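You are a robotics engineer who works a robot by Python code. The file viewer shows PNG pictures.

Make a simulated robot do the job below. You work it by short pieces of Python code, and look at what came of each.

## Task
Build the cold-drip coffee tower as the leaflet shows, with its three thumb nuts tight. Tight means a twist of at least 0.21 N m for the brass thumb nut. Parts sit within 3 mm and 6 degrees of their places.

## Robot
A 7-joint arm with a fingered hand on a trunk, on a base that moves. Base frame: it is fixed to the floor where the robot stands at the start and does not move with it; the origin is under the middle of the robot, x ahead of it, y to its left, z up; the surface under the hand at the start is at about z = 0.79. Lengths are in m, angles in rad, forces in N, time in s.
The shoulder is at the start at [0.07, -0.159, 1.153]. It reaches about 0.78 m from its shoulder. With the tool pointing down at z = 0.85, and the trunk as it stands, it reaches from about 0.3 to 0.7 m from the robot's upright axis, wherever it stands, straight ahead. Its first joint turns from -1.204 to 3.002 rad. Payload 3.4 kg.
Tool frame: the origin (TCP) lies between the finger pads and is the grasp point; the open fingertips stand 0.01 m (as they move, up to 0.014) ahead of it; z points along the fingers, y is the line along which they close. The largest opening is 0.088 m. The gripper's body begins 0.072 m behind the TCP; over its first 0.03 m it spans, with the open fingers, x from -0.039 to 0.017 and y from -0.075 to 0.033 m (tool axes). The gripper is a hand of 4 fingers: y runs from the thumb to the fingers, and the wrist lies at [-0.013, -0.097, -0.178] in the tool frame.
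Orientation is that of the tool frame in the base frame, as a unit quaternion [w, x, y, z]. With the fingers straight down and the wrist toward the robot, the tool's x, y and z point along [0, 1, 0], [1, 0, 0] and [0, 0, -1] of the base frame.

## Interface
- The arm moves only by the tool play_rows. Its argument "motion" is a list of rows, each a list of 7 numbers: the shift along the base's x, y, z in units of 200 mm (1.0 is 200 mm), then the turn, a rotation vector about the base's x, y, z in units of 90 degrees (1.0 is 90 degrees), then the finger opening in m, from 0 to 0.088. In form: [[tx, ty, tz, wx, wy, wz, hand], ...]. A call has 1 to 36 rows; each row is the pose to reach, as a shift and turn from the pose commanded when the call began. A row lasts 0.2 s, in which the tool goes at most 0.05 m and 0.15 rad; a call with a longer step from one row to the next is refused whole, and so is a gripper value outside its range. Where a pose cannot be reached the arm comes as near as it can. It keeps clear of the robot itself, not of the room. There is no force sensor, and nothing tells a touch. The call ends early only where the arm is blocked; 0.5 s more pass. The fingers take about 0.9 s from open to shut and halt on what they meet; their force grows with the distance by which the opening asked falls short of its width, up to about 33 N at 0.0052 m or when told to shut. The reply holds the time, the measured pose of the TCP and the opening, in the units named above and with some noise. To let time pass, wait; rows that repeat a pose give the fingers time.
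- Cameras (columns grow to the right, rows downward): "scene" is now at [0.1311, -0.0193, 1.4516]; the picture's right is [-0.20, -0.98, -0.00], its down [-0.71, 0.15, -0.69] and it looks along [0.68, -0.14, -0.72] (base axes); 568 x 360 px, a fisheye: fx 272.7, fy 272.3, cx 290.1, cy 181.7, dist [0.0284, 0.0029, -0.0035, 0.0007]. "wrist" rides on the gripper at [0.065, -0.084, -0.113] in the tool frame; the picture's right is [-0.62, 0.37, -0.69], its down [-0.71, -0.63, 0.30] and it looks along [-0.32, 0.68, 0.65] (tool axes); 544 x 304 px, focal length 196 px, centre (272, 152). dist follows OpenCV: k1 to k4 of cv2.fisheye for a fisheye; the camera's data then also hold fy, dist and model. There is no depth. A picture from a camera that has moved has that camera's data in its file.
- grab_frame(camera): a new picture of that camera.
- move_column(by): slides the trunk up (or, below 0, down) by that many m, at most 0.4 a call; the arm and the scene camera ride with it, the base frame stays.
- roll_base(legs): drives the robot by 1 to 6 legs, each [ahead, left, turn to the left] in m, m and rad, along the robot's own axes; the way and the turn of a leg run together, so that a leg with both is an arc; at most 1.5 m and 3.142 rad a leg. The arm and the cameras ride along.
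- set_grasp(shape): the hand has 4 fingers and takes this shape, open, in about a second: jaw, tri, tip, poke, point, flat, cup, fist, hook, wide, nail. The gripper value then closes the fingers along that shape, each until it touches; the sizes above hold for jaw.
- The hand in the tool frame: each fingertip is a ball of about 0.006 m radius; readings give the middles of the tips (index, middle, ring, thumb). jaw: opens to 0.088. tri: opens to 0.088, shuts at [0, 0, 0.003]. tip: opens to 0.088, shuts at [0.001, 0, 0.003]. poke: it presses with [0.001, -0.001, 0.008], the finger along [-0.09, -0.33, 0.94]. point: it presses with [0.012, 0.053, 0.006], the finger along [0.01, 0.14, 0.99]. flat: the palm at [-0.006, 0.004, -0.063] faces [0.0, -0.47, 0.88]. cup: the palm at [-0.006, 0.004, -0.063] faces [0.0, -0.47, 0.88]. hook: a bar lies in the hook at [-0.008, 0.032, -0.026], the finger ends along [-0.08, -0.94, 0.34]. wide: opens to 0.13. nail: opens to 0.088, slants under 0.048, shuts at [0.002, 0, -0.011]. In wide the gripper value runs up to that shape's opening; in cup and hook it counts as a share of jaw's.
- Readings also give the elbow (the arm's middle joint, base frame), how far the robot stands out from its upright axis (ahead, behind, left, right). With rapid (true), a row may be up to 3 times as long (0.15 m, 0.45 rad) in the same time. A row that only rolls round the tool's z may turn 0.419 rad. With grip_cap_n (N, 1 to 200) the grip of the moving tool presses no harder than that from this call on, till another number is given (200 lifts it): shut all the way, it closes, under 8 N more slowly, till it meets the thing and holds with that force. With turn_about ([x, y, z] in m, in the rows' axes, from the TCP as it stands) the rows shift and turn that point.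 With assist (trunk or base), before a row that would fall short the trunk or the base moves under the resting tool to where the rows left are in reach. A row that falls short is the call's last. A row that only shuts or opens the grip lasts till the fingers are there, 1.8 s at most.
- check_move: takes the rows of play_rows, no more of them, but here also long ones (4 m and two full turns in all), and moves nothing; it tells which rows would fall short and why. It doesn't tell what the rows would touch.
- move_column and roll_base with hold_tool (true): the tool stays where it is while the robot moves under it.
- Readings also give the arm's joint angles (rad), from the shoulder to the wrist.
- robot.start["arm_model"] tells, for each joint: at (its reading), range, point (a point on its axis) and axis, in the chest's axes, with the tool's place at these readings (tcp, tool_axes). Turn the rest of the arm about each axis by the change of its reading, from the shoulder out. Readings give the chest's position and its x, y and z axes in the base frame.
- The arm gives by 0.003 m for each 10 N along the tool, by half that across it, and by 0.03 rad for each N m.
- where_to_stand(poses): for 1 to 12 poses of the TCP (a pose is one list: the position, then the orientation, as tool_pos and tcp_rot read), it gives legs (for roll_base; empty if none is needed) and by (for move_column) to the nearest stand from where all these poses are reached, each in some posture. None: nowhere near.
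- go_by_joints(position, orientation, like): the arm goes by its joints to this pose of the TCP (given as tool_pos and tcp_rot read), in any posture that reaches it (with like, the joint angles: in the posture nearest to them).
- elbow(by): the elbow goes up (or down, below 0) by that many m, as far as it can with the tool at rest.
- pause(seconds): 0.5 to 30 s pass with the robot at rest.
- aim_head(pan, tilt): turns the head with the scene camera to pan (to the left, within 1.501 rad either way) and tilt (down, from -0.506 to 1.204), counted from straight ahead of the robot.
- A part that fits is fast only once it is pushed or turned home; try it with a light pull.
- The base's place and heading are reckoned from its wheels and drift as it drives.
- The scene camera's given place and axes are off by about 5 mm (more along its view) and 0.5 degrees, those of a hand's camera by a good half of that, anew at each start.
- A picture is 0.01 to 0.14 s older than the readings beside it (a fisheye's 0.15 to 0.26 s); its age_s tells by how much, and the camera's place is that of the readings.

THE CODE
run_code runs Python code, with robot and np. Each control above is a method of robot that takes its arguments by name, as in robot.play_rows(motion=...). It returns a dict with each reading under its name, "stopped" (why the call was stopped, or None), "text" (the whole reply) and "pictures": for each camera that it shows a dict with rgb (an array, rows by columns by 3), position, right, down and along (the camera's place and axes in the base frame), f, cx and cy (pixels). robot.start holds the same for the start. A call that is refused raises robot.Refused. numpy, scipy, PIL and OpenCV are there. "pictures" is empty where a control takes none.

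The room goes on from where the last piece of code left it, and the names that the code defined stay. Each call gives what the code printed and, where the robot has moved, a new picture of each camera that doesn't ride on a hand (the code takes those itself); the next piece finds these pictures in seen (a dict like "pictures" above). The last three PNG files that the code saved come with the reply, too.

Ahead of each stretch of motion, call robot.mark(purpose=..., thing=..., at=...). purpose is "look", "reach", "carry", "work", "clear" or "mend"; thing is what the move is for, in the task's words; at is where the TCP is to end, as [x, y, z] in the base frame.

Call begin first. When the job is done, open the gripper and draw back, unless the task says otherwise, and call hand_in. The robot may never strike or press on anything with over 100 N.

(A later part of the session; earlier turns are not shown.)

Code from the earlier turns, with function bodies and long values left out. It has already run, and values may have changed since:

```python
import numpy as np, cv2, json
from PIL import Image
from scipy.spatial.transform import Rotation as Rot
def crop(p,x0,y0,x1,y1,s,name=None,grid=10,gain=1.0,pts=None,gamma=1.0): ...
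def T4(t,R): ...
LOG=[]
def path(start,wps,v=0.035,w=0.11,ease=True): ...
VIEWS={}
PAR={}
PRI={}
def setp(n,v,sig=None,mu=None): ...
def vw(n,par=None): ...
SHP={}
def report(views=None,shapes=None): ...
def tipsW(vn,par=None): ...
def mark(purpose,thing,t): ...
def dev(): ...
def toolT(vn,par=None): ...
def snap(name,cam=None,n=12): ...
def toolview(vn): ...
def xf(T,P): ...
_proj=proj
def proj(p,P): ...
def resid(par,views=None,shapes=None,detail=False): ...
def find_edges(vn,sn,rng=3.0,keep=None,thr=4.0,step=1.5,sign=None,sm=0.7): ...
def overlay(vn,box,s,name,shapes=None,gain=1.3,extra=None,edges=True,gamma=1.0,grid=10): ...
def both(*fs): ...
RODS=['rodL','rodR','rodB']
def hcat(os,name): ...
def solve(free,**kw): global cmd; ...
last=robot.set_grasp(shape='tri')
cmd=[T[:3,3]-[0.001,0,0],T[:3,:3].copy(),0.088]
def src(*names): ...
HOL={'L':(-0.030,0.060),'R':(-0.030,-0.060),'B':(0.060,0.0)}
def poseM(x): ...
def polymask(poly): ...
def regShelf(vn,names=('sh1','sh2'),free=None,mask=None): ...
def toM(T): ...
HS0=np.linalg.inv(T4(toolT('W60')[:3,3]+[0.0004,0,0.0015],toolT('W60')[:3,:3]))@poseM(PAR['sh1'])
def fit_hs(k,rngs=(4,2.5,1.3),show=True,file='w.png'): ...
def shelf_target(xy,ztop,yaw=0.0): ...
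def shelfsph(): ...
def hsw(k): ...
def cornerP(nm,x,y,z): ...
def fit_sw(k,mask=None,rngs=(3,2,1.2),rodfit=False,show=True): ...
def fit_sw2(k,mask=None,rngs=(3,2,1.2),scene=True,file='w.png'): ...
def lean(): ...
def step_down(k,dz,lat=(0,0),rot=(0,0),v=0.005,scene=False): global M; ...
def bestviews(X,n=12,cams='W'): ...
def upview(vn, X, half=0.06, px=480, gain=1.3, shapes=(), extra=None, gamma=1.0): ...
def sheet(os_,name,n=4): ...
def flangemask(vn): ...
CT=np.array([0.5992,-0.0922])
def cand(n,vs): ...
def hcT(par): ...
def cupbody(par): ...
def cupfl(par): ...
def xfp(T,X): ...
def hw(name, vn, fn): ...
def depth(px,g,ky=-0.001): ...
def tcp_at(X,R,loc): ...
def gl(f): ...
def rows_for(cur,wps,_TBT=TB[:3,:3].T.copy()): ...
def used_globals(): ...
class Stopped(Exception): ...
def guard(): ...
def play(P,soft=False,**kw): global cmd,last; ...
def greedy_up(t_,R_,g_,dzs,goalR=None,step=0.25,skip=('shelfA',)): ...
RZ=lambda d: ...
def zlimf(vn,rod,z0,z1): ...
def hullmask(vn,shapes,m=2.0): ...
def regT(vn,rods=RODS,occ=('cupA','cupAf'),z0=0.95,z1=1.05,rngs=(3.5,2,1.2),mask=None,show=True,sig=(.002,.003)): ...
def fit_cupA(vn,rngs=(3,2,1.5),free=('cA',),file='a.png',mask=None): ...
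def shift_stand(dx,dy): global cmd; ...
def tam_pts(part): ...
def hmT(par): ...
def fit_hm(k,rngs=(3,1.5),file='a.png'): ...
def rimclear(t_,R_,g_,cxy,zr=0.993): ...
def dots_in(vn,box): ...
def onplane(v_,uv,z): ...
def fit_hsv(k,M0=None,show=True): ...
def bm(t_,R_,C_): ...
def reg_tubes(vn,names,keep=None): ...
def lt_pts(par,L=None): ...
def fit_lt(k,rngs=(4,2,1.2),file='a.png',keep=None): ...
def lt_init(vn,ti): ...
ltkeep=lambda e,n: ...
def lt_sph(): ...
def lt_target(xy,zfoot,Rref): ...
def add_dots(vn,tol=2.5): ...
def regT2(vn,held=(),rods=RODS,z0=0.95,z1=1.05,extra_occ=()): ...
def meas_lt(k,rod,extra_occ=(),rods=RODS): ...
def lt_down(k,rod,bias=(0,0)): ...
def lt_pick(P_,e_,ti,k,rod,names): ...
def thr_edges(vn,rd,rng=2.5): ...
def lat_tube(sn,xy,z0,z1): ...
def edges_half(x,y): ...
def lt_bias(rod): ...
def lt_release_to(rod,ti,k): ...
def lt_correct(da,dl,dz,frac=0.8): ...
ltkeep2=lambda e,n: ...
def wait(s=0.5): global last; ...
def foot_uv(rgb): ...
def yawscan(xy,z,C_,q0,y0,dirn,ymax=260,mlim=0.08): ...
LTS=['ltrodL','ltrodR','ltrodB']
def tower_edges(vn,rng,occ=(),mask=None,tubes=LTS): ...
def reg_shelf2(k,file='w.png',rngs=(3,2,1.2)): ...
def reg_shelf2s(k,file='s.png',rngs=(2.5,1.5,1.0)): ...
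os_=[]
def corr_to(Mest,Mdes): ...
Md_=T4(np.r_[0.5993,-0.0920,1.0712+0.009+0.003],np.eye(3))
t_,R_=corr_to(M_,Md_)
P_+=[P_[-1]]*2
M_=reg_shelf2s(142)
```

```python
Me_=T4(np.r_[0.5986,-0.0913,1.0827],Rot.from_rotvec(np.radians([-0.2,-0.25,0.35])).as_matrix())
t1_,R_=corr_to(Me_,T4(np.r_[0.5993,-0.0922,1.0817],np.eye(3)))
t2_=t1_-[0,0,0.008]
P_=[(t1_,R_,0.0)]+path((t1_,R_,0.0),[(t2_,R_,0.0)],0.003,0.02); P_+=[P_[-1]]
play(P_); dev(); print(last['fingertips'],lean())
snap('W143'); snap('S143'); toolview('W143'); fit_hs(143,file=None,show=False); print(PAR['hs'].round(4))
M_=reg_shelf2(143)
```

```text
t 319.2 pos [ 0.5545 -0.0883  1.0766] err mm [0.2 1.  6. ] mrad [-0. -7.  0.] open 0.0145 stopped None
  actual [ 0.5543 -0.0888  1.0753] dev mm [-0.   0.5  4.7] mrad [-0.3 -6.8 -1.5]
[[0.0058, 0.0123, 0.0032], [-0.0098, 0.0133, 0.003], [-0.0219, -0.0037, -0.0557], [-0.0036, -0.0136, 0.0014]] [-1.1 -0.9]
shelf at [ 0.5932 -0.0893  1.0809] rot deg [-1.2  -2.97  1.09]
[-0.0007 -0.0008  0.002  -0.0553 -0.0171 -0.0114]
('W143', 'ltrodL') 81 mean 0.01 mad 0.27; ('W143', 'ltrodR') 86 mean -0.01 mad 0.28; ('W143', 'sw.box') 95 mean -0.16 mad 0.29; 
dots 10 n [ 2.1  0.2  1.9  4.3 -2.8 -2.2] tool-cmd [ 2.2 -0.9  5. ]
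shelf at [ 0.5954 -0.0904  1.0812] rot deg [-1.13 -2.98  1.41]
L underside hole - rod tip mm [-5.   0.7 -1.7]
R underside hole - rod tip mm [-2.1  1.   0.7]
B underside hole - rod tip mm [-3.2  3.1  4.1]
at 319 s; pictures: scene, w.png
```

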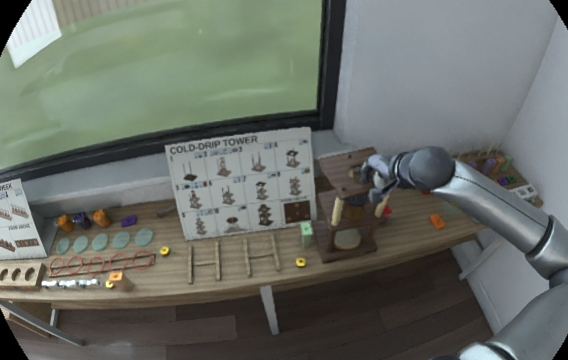

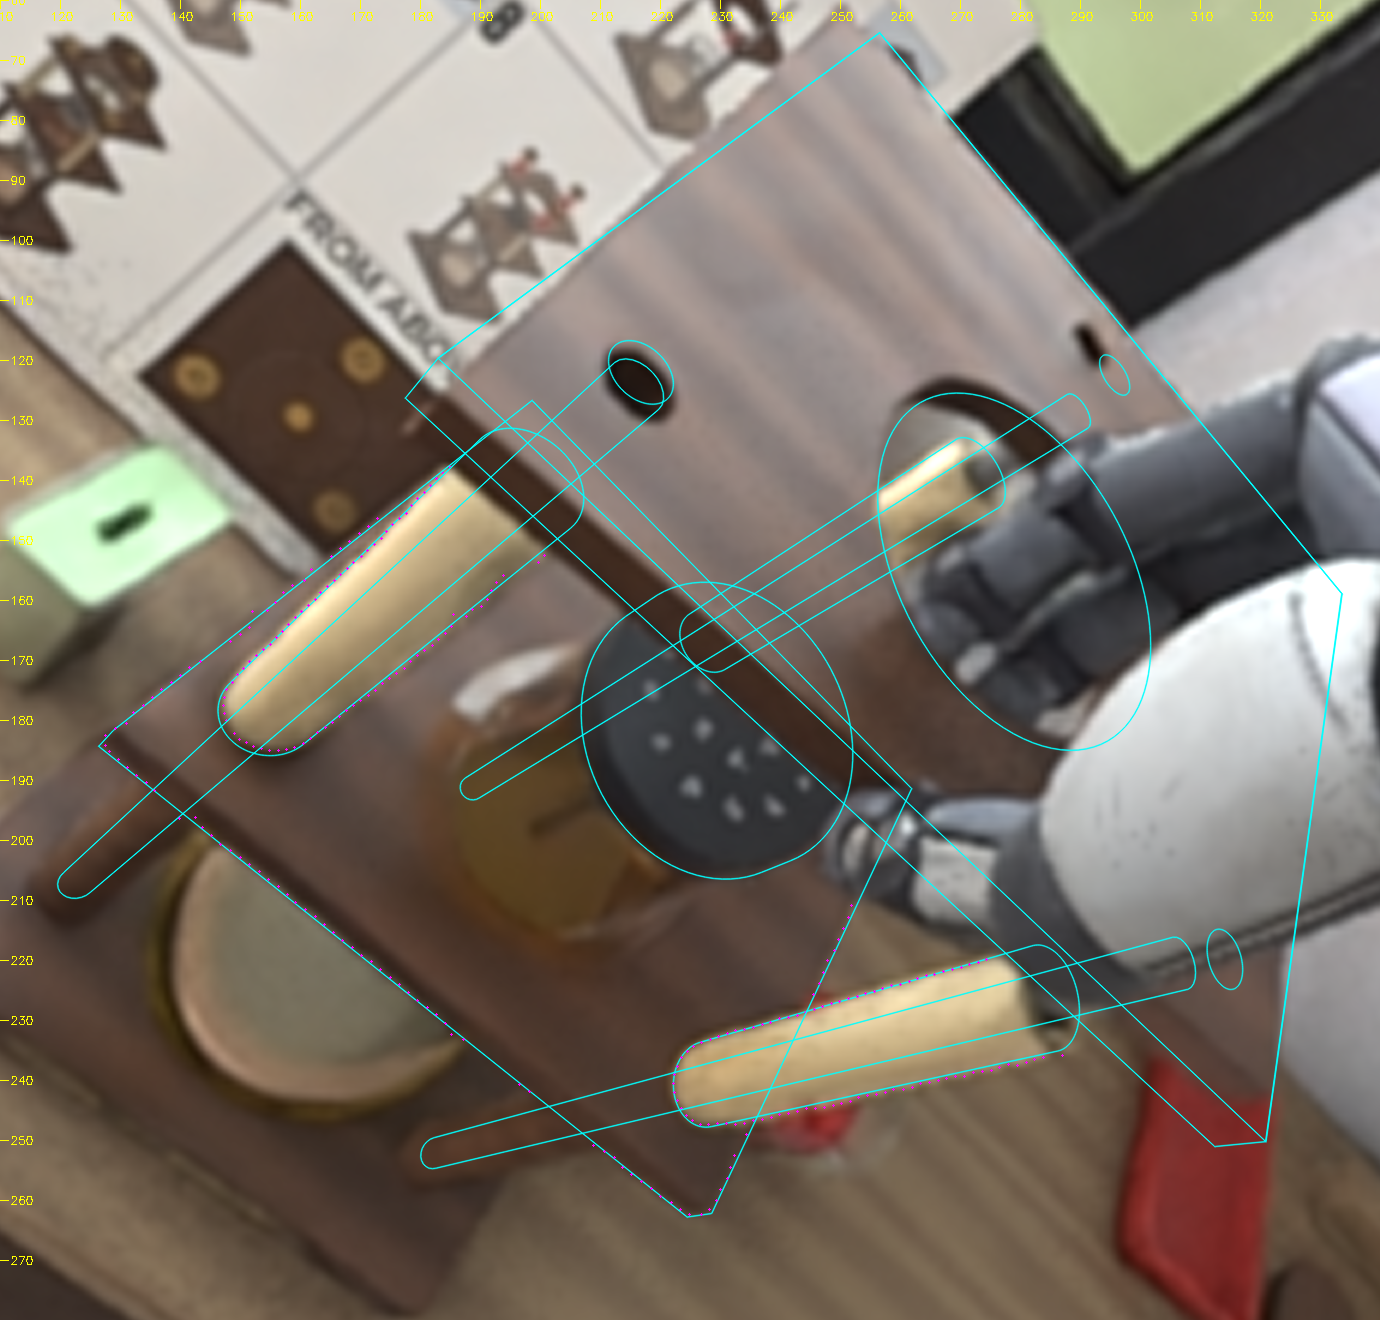

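```python
from scipy.optimize import least_squares
def init_hs(k,obs):
    v_=vw('T%d'%k); X_=np.array([o[0] for o in obs],float); U_=np.array([o[1] for o in obs],float)
    f_=lambda p:np.r_[(_proj(v_,xf(HS0@poseM(p),X_))-U_).ravel(),(p[:3]-[0.0015,-0.002,0])/0.01]
    r_=least_squares(f_,PAR['hs'].copy()); PAR['hs'][:]=r_.x; print('res',r_.fun.round(1),r_.x.round(4))
print(PRI['hs'])
Image.fromarray(crop(vw('W143'),150,40,350,270,7,gain=1.6,grid=10)).save('a.png')
init_hs(143,[([-0.03,0.06,0],(216.7,123.7)),([0.06,0,0],(291.2,117.2)),([-0.05,0.075,0],(182.5,125)),([-0.05,-0.075,0],(322,251))])
fit_hs(143,rngs=(4,3,2,1.3),file=None); M_=reg_shelf2(143)
```

```text
(array([0., 0., 0., 0., 0., 0.]), array([0.003, 0.003, 0.003, 0.05 , 0.05 , 0.05 ]))
res [ 1.   0.4  0.1  0.5 -0.8 -0.3 -0.1 -0.5 -1.   0.4  0.8] [-0.0086  0.0025  0.0079  0.052   0.0262  0.1029]
hs [ 0.001   0.0009  0.0019 -0.0323 -0.0045  0.0763] sd [0.3 0.1 0.2 2.9 2.1 2. ]
cost 38 n 244
('T143', 'hs.top') 158 mean -0.03 mad 0.23; ('T143', 'hs.big') 26 mean -0.05 mad 0.18; ('T143', 'hs.L') 35 mean 0.21 mad 0.21; ('T143', 'hs.B') 19 mean -0.16 mad 0.16; 
shelf at [ 0.5971 -0.0886  1.0812] rot deg [ 0.09 -2.32  6.47]
('W143', 'ltrodL') 78 mean -0.04 mad 0.28; ('W143', 'ltrodR') 90 mean -0.01 mad 0.26; ('W143', 'sw.box') 97 mean -0.11 mad 0.24; 
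dots 9 n [ 1.6  0.   2.1  3.3 -2.  -4. ] tool-cmd [ 2.3 -0.7  4.7]
shelf at [ 0.5972 -0.0884  1.0809] rot deg [-0.03 -2.28  6.47]
L underside hole - rod tip mm [-8.5 -0.2 -0.7]
R underside hole - rod tip mm [ 5.   0.9 -0.4]
B underside hole - rod tip mm [-1.9 10.5  3. ]
at 319 s; pictures: a.png, w.png
```

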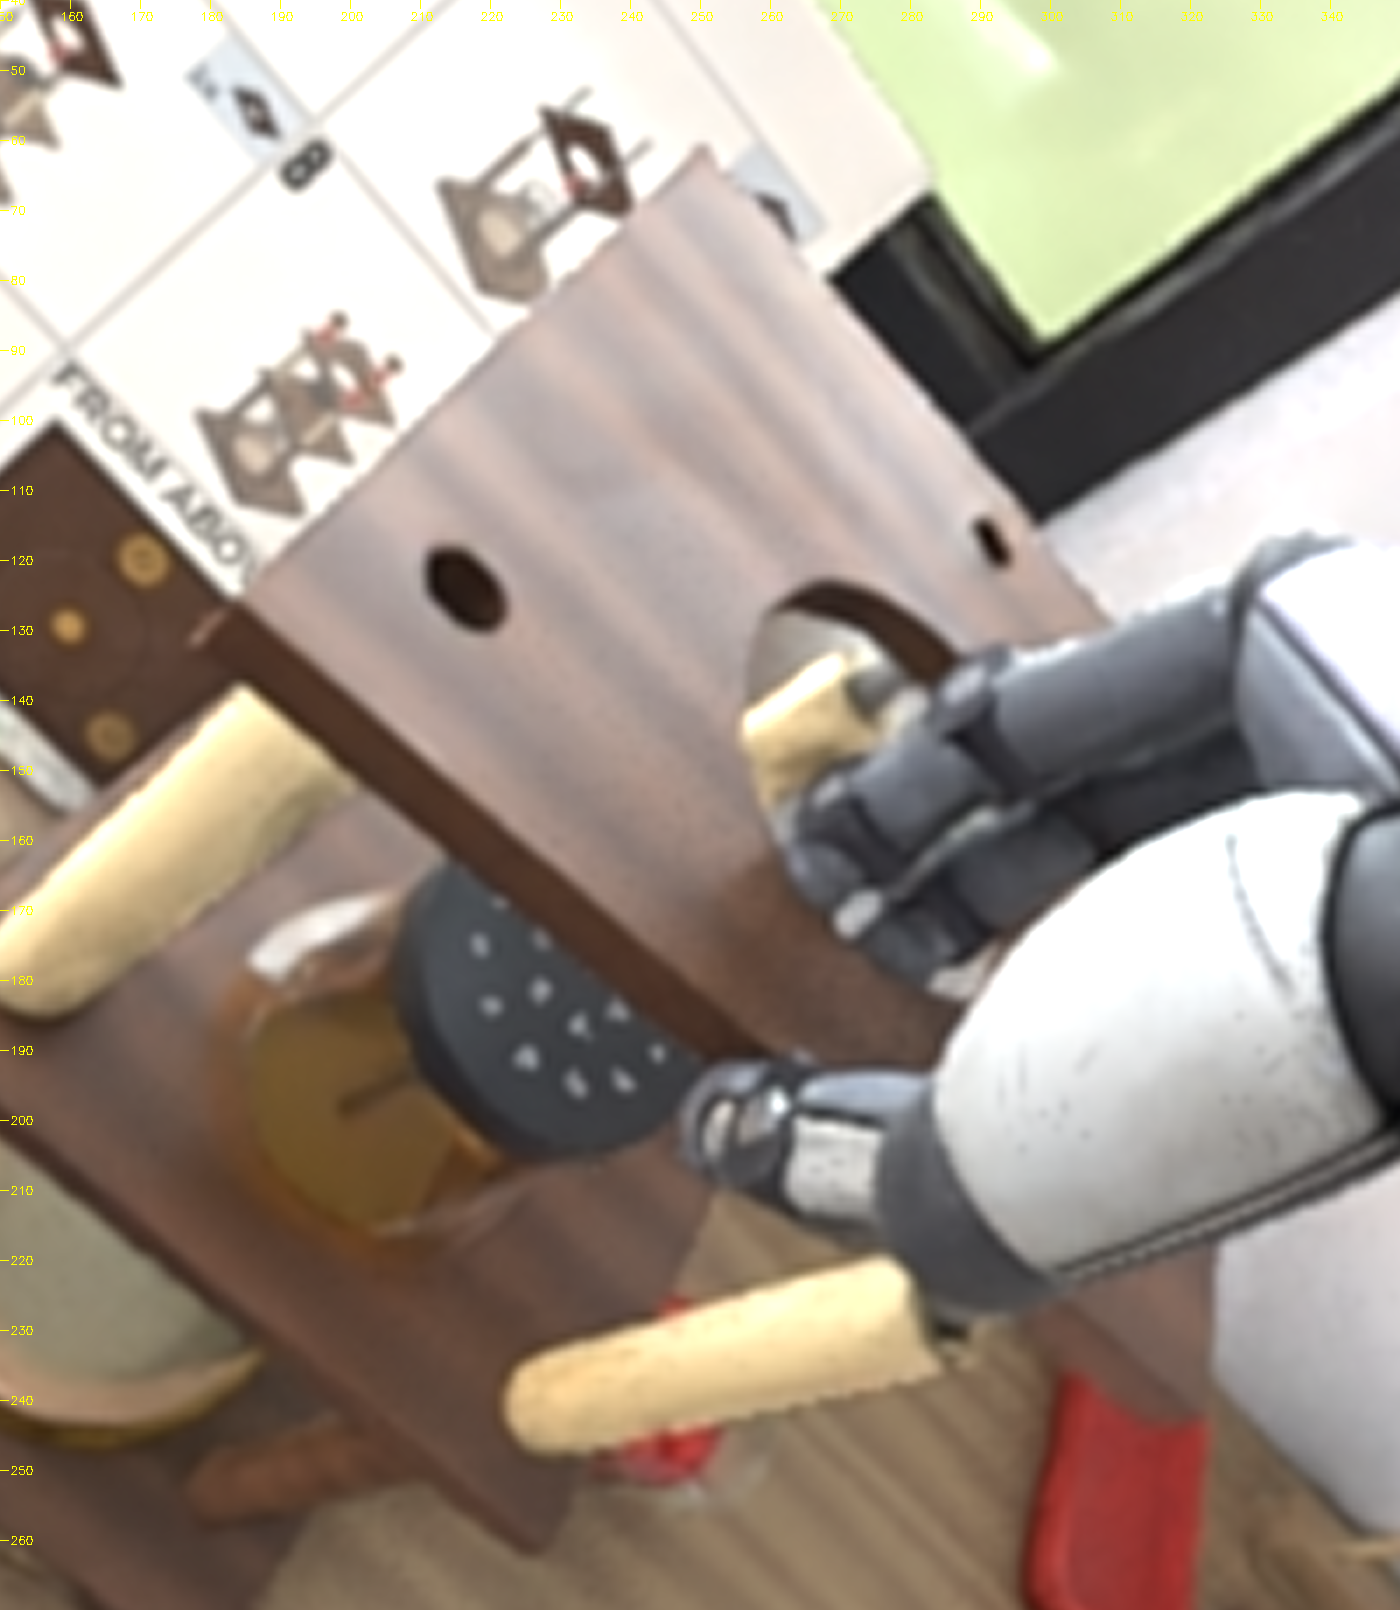

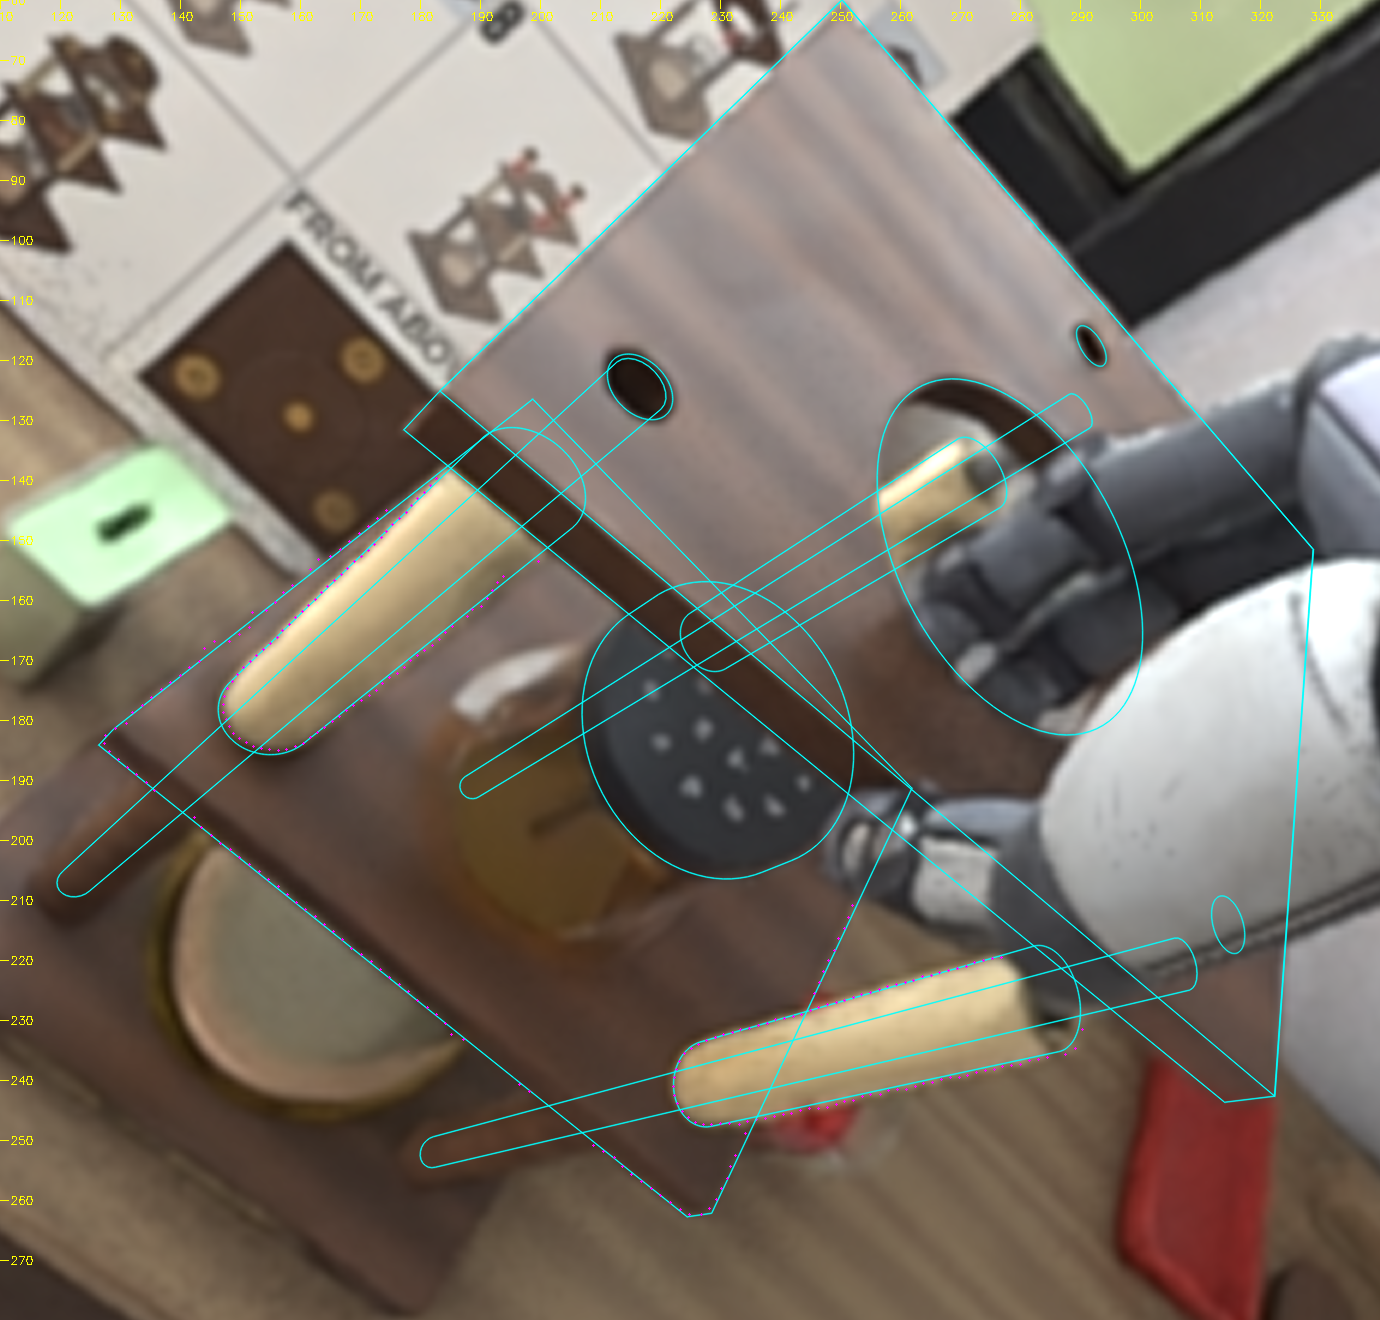

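```python
print('tips in shelf frame',(xf(np.linalg.inv(M_),tipsW('W143'))*1000).round(1)[[0,1,3]].tolist())
t_=cmd[0]+[0,0,0.0075]; mark('mend','second shelf',t_)
P_=path(cmd,[(t_,cmd[1],0.0)],0.004,0.02); P_+=[P_[-1]]*2
play(P_); dev(); print(last['fingertips'],lean())
snap('W144'); snap('S144'); toolview('W144'); fit_hs(144,rngs=(6,4,3,2,1.3),file=None); print(PAR['hs'].round(4))
M_=reg_shelf2(144); print('tips in shelf frame',(xf(np.linalg.inv(M_),tipsW('W144'))*1000).round(1)[[0,1,3]].tolist())
```

```text
tips in shelf frame [[-27.7, 7.9, -5.8], [-27.9, -7.7, -6.0], [-54.3, 0.6, -6.7]]
t 320.3 pos [ 0.5541 -0.089   1.079 ] err mm [-0.2  0.2  0.9] mrad [-1. -1. -4.] open 0.0134 stopped None
  actual [ 0.5545 -0.0897  1.0786] dev mm [ 0.2 -0.4  0.5] mrad [-0.7 -0.1 -4.4]
[[0.0067, 0.0136, 0.0031], [-0.0066, 0.0108, 0.003], [-0.0219, -0.0037, -0.0557], [0.003, -0.0143, 0.0012]] [-0.3 -1.7]
hs [-0.01   -0.0008  0.0064  0.0421  0.0315 -0.0053] sd [0.4 0.1 0.3 4.4 3.2 4.1]
cost 78 n 144
('T144', 'hs.top') 118 mean 0.22 mad 0.48; ('T144', 'hs.big') 20 mean -0.12 mad 0.23; 
shelf at [ 0.584  -0.0907  1.088 ] rot deg [4.31 0.27 1.4 ]
[-0.01   -0.0008  0.0064  0.0421  0.0315 -0.0053]
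('W144', 'ltrodL') 84 mean 0.09 mad 0.29; ('W144', 'ltrodR') 81 mean 0.09 mad 0.34; ('W144', 'sw.box') 96 mean -0.07 mad 0.30; 
dots 13 n [ 1.7 -0.1  2.2  4.8 -3.  -1.7] tool-cmd [ 2.8 -1.3  0.4]
shelf at [ 0.5866 -0.0914  1.0878] rot deg [4.41 0.26 1.72]
L underside hole - rod tip mm [-14.7   0.1  12.4]
R underside hole - rod tip mm [-11.1   0.9   3.1]
B underside hole - rod tip mm [-12.4   3.3   7.5]
tips in shelf frame [[-15.6, 7.7, -11.2], [-18.3, -5.6, -10.9], [-43.5, 3.9, -12.8]]
at 320 s; pictures: scene, w.png
```

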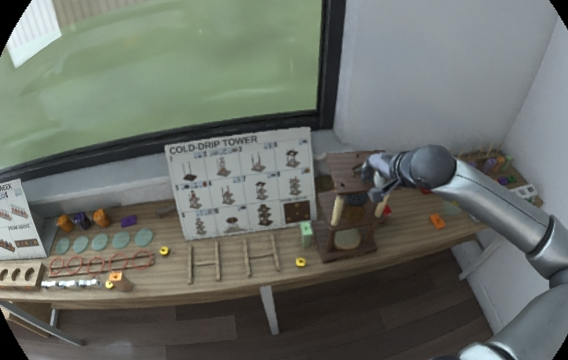

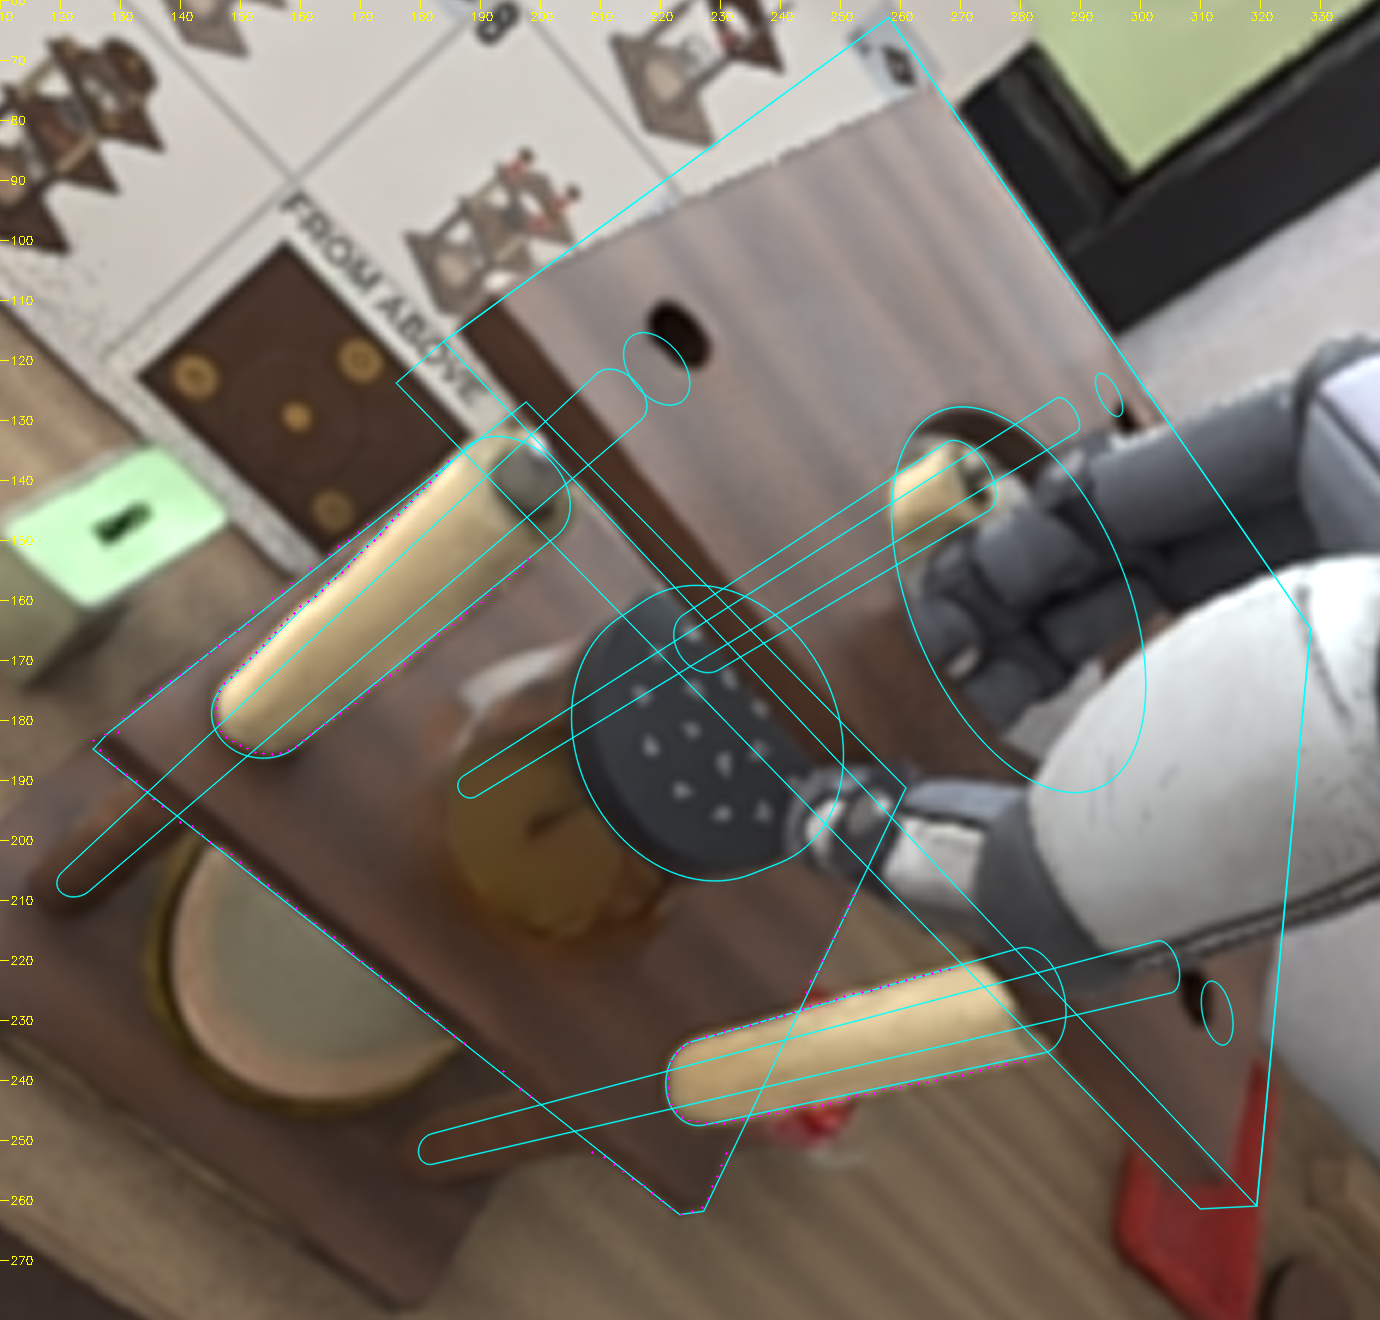

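```python
PAR['hs'][:]=[0.0015,-0.002,0,-0.03,0.027,-0.1]
init_hs(144,[([-0.03,0.06,0],(223.2,115.7)),([0.06,0,0],(297.3,129)),([-0.03,-0.06,0],(309.3,226)),([0.075,0.075,0],(264.7,74)),([-0.05,-0.075,0],(315,258))])
fit_hs(144,rngs=(3,2,1.3),file=None); print(PAR['hs'].round(4))
M_=reg_shelf2(144); print('tips in shelf frame',(xf(np.linalg.inv(M_),tipsW('W144'))*1000).round(1)[[0,1,3]].tolist())
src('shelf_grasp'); print(HS0)
```

```text
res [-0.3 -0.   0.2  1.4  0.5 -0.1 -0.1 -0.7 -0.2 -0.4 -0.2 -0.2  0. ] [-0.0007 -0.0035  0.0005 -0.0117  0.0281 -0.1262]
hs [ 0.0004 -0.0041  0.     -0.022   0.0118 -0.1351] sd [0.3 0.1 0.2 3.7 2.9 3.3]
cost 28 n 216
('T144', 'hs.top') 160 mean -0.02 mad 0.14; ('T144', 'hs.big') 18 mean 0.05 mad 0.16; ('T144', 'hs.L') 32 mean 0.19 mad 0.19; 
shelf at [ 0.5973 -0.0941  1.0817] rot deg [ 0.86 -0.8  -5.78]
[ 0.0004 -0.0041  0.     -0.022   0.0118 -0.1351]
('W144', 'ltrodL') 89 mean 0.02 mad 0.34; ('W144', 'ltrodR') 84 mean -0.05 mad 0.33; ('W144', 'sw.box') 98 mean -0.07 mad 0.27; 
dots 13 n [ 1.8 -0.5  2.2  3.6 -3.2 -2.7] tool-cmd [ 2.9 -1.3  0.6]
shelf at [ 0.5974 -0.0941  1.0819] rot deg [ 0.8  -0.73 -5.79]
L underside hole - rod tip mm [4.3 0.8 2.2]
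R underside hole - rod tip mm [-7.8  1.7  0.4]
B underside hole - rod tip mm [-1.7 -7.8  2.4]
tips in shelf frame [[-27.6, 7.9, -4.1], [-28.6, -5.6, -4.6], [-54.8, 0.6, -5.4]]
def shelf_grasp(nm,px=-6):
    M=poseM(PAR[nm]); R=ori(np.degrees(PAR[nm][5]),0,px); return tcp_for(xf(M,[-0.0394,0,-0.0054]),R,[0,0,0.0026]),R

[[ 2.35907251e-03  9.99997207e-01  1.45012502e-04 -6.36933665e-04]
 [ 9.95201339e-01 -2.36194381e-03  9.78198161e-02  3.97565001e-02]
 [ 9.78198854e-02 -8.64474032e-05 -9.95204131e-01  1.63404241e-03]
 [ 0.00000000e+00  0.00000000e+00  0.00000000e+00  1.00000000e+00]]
at 320 s; pictures: w.png
```

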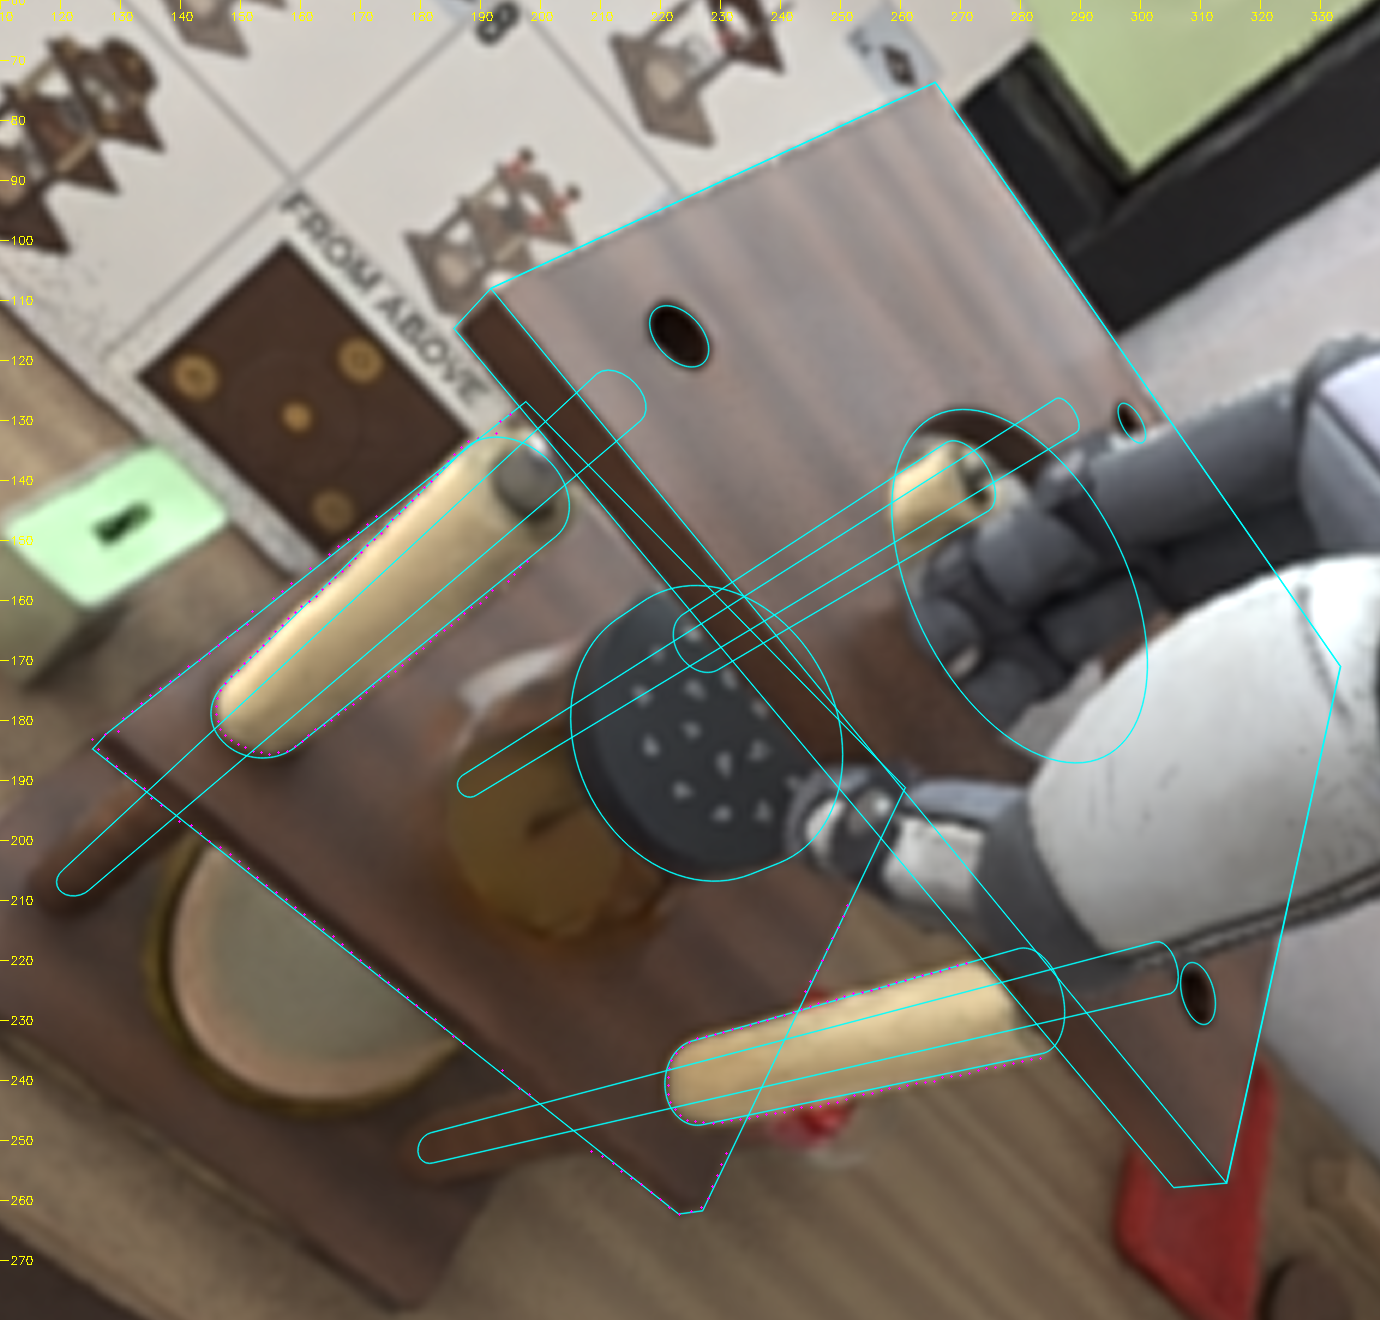

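```python
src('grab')
def quickhole():
    r_=robot.grab_frame(camera='wrist'); im=r_['pictures']['wrist']['rgb'].astype(float).mean(2)
    sub=im[100:135,205:240]; w_=np.clip(55-sub,0,None); 
    from scipy.ndimage import label
    lb,n_=label(w_>5); best_=None
    for i_ in range(1,n_+1):
        m_=lb==i_
        if 30<m_.sum()<140 and not(m_[0].any() or m_[-1].any() or m_[:,0].any() or m_[:,-1].any()):
            yy,xx=np.nonzero(m_); best_=(round(205+np.average(xx,weights=w_[m_]),2),round(100+np.average(yy,weights=w_[m_]),2))
    return r_.get('time'),best_,r_.get('fingertips')
print(quickhole())
wait(0.5); print(last['fingertips']); print(quickhole())
```

```text
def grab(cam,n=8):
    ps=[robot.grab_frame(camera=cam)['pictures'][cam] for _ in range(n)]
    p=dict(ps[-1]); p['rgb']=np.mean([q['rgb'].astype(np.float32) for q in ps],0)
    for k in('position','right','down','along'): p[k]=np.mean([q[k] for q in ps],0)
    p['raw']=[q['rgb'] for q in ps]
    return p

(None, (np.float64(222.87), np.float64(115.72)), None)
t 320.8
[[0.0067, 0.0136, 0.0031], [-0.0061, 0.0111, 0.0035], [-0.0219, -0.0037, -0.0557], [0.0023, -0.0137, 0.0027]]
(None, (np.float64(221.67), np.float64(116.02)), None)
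at 321 s; pictures: scene
```

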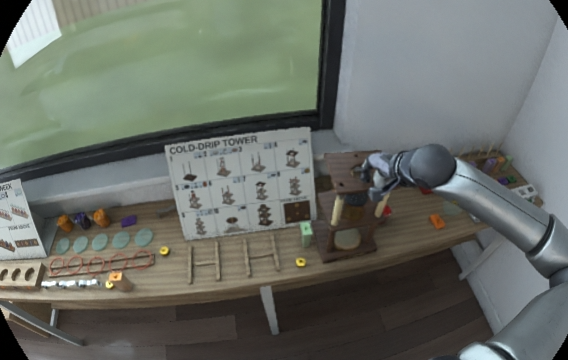

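```python
snap('W145'); snap('S145'); toolview('W145'); fit_hs(145,rngs=(4,3,2,1.3),file=None); print(PAR['hs'].round(4))
M_=reg_shelf2(145); print('tips in shelf frame',(xf(np.linalg.inv(M_),tipsW('W145'))*1000).round(1)[[0,1,3]].tolist())
for r_,c_ in LOG[-8:]: print(r_['time'],r_['opening'],[r_['fingertips'][i] for i in (0,1,3)])
```

```text
hs [ 0.0007 -0.0029 -0.0003 -0.0159  0.0153 -0.1078] sd [0.3 0.1 0.2 3.6 2.9 3.2]
cost 27 n 217
('T145', 'hs.top') 159 mean 0.02 mad 0.13; ('T145', 'hs.big') 20 mean 0.05 mad 0.18; ('T145', 'hs.L') 32 mean 0.18 mad 0.18; 
shelf at [ 0.5949 -0.0924  1.0816] rot deg [ 1.11 -0.6  -4.56]
[ 0.0007 -0.0029 -0.0003 -0.0159  0.0153 -0.1078]
('W145', 'ltrodL') 90 mean 0.10 mad 0.35; ('W145', 'ltrodR') 85 mean 0.09 mad 0.27; ('W145', 'sw.box') 98 mean -0.11 mad 0.25; 
dots 13 n [ 1.8 -0.1  2.2  4.9 -3.8 -2. ] tool-cmd [ 2.7 -1.4  0.5]
shelf at [ 0.5975 -0.093   1.0816] rot deg [ 1.23 -0.58 -4.21]
L underside hole - rod tip mm [2.6 1.2 2.4]
R underside hole - rod tip mm [-6.2  1.9 -0.2]
B underside hole - rod tip mm [-1.6 -5.   1.9]
tips in shelf frame [[-27.5, 7.4, -4.0], [-28.6, -5.6, -4.9], [-54.1, 0.2, -6.8]]
306.2 0.0302 [[0.0089, 0.0216, 0.0038], [-0.0068, 0.0215, 0.0044], [0.0007, -0.0228, 0.003]]
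307.5 0.033 [[0.007, 0.0239, 0.0031], [-0.0074, 0.0232, 0.0038], [-0.0005, -0.0235, 0.0027]]
309.9 0.0149 [[0.0058, 0.0135, 0.0031], [-0.0095, 0.0123, 0.0026], [-0.0007, -0.0145, 0.002]]
311.0 0.0147 [[0.0058, 0.0135, 0.0031], [-0.0093, 0.0134, 0.0032], [-0.0007, -0.0145, 0.002]]
316.5 0.0147 [[0.0058, 0.0135, 0.0031], [-0.0081, 0.0131, 0.0033], [-0.0007, -0.0145, 0.002]]
317.8 0.0144 [[0.0058, 0.0135, 0.0031], [-0.0069, 0.0136, 0.0027], [-0.0007, -0.0145, 0.002]]
319.2 0.0145 [[0.0058, 0.0123, 0.0032], [-0.0098, 0.0133, 0.003], [-0.0036, -0.0136, 0.0014]]
320.3 0.0134 [[0.0067, 0.0136, 0.0031], [-0.0066, 0.0108, 0.003], [0.003, -0.0143, 0.0012]]
at 321 s; pictures: w.png
```

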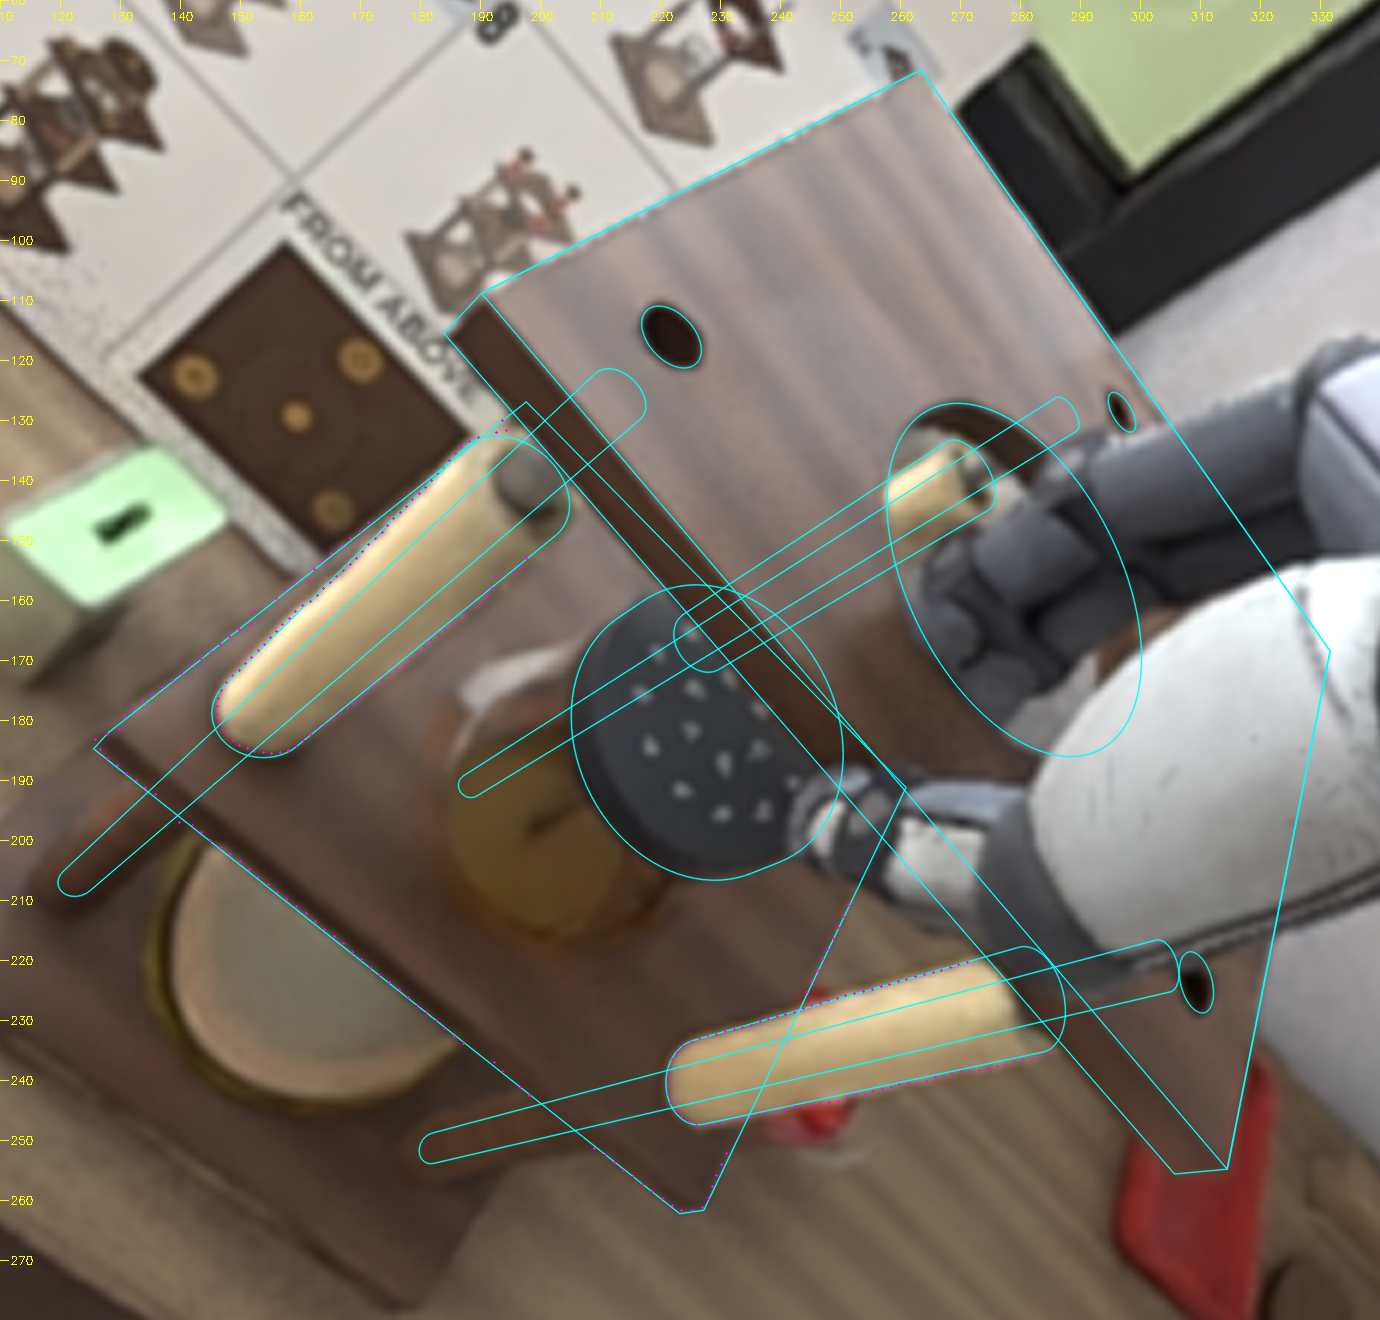

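```python
t_=cmd[0]+[0,0,0.002]
play([(t_,cmd[1],0.0)]*4,grip_cap_n=14); dev(); print(last['fingertips'],lean())
snap('W146'); snap('S146'); toolview('W146'); print(quickhole())
def refit_hs(k):
    best_=None; p0=PAR['hs'].copy()
    for dy in (0,0.05,-0.05,0.1,0.15):
        PAR['hs'][:]=p0+[0,0.035*dy,0,0,0,dy]
        import io,contextlib
        with contextlib.redirect_stdout(io.StringIO()): fit_hs(k,rngs=(4,3,2,1.3),file=None,show=False)
        r_=np.concatenate(list(resid(PAR,['T%d'%k],None).values())); sc=np.sum(np.abs(r_)<1.0)
        if best_ is None or sc>best_[0]+3: best_=(sc,PAR['hs'].copy())
    PAR['hs'][:]=best_[1]; fit_hs(k,rngs=(1.5,1.3),file=None); print(best_[0])
refit_hs(146)
M_=reg_shelf2(146); print('tips in shelf frame',(xf(np.linalg.inv(M_),tipsW('W146'))*1000).round(1)[[0,1,3]].tolist())
```

```text
t 321.9 pos [ 0.5557 -0.0894  1.0824] err mm [ 1.4 -0.2  2.3] mrad [-1. -1. -4.] open 0.0149 stopped None
  actual [ 0.5555 -0.09    1.0813] dev mm [ 1.1 -0.7  1.3] mrad [-0.2 -0.5 -4.1]
[[0.0075, 0.0112, 0.0029], [-0.0073, 0.0129, 0.0028], [-0.0219, -0.0037, -0.0557], [0.0, -0.0146, 0.0018]] [-0.2 -1.8]
(None, (np.float64(215.57), np.float64(120.89)), None)
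hs [ 0.0015  0.0005 -0.0014 -0.0377  0.0355  0.0112] sd [0.3 0.1 0.2 3.  2.1 2.3]
cost 27 n 224
('T146', 'hs.top') 146 mean -0.01 mad 0.14; ('T146', 'hs.big') 25 mean -0.06 mad 0.17; ('T146', 'hs.L') 33 mean 0.11 mad 0.11; ('T146', 'hs.B') 14 mean -0.19 mad 0.19; 
shelf at [ 0.5966 -0.0891  1.0833] rot deg [-0.25  0.4   2.3 ]
218
('W146', 'ltrodL') 84 mean 0.10 mad 0.21; ('W146', 'ltrodR') 89 mean 0.15 mad 0.26; ('W146', 'sw.box') 99 mean -0.10 mad 0.30; 
dots 12 n [ 1.4  0.6  1.5  4.4 -4.  -2. ] tool-cmd [ 2.6 -1.6  1. ]
shelf at [ 0.5981 -0.0897  1.083 ] rot deg [-0.14  0.43  2.64]
L underside hole - rod tip mm [-4.2  0.8  2.9]
R underside hole - rod tip mm [1.3 1.2 3.1]
B underside hole - rod tip mm [-1.   5.2  2.3]
tips in shelf frame [[-29.6, 8.1, -3.4], [-28.1, -6.7, -3.6], [-55.4, 1.1, -6.0]]
at 322 s; pictures: scene, w.png
```

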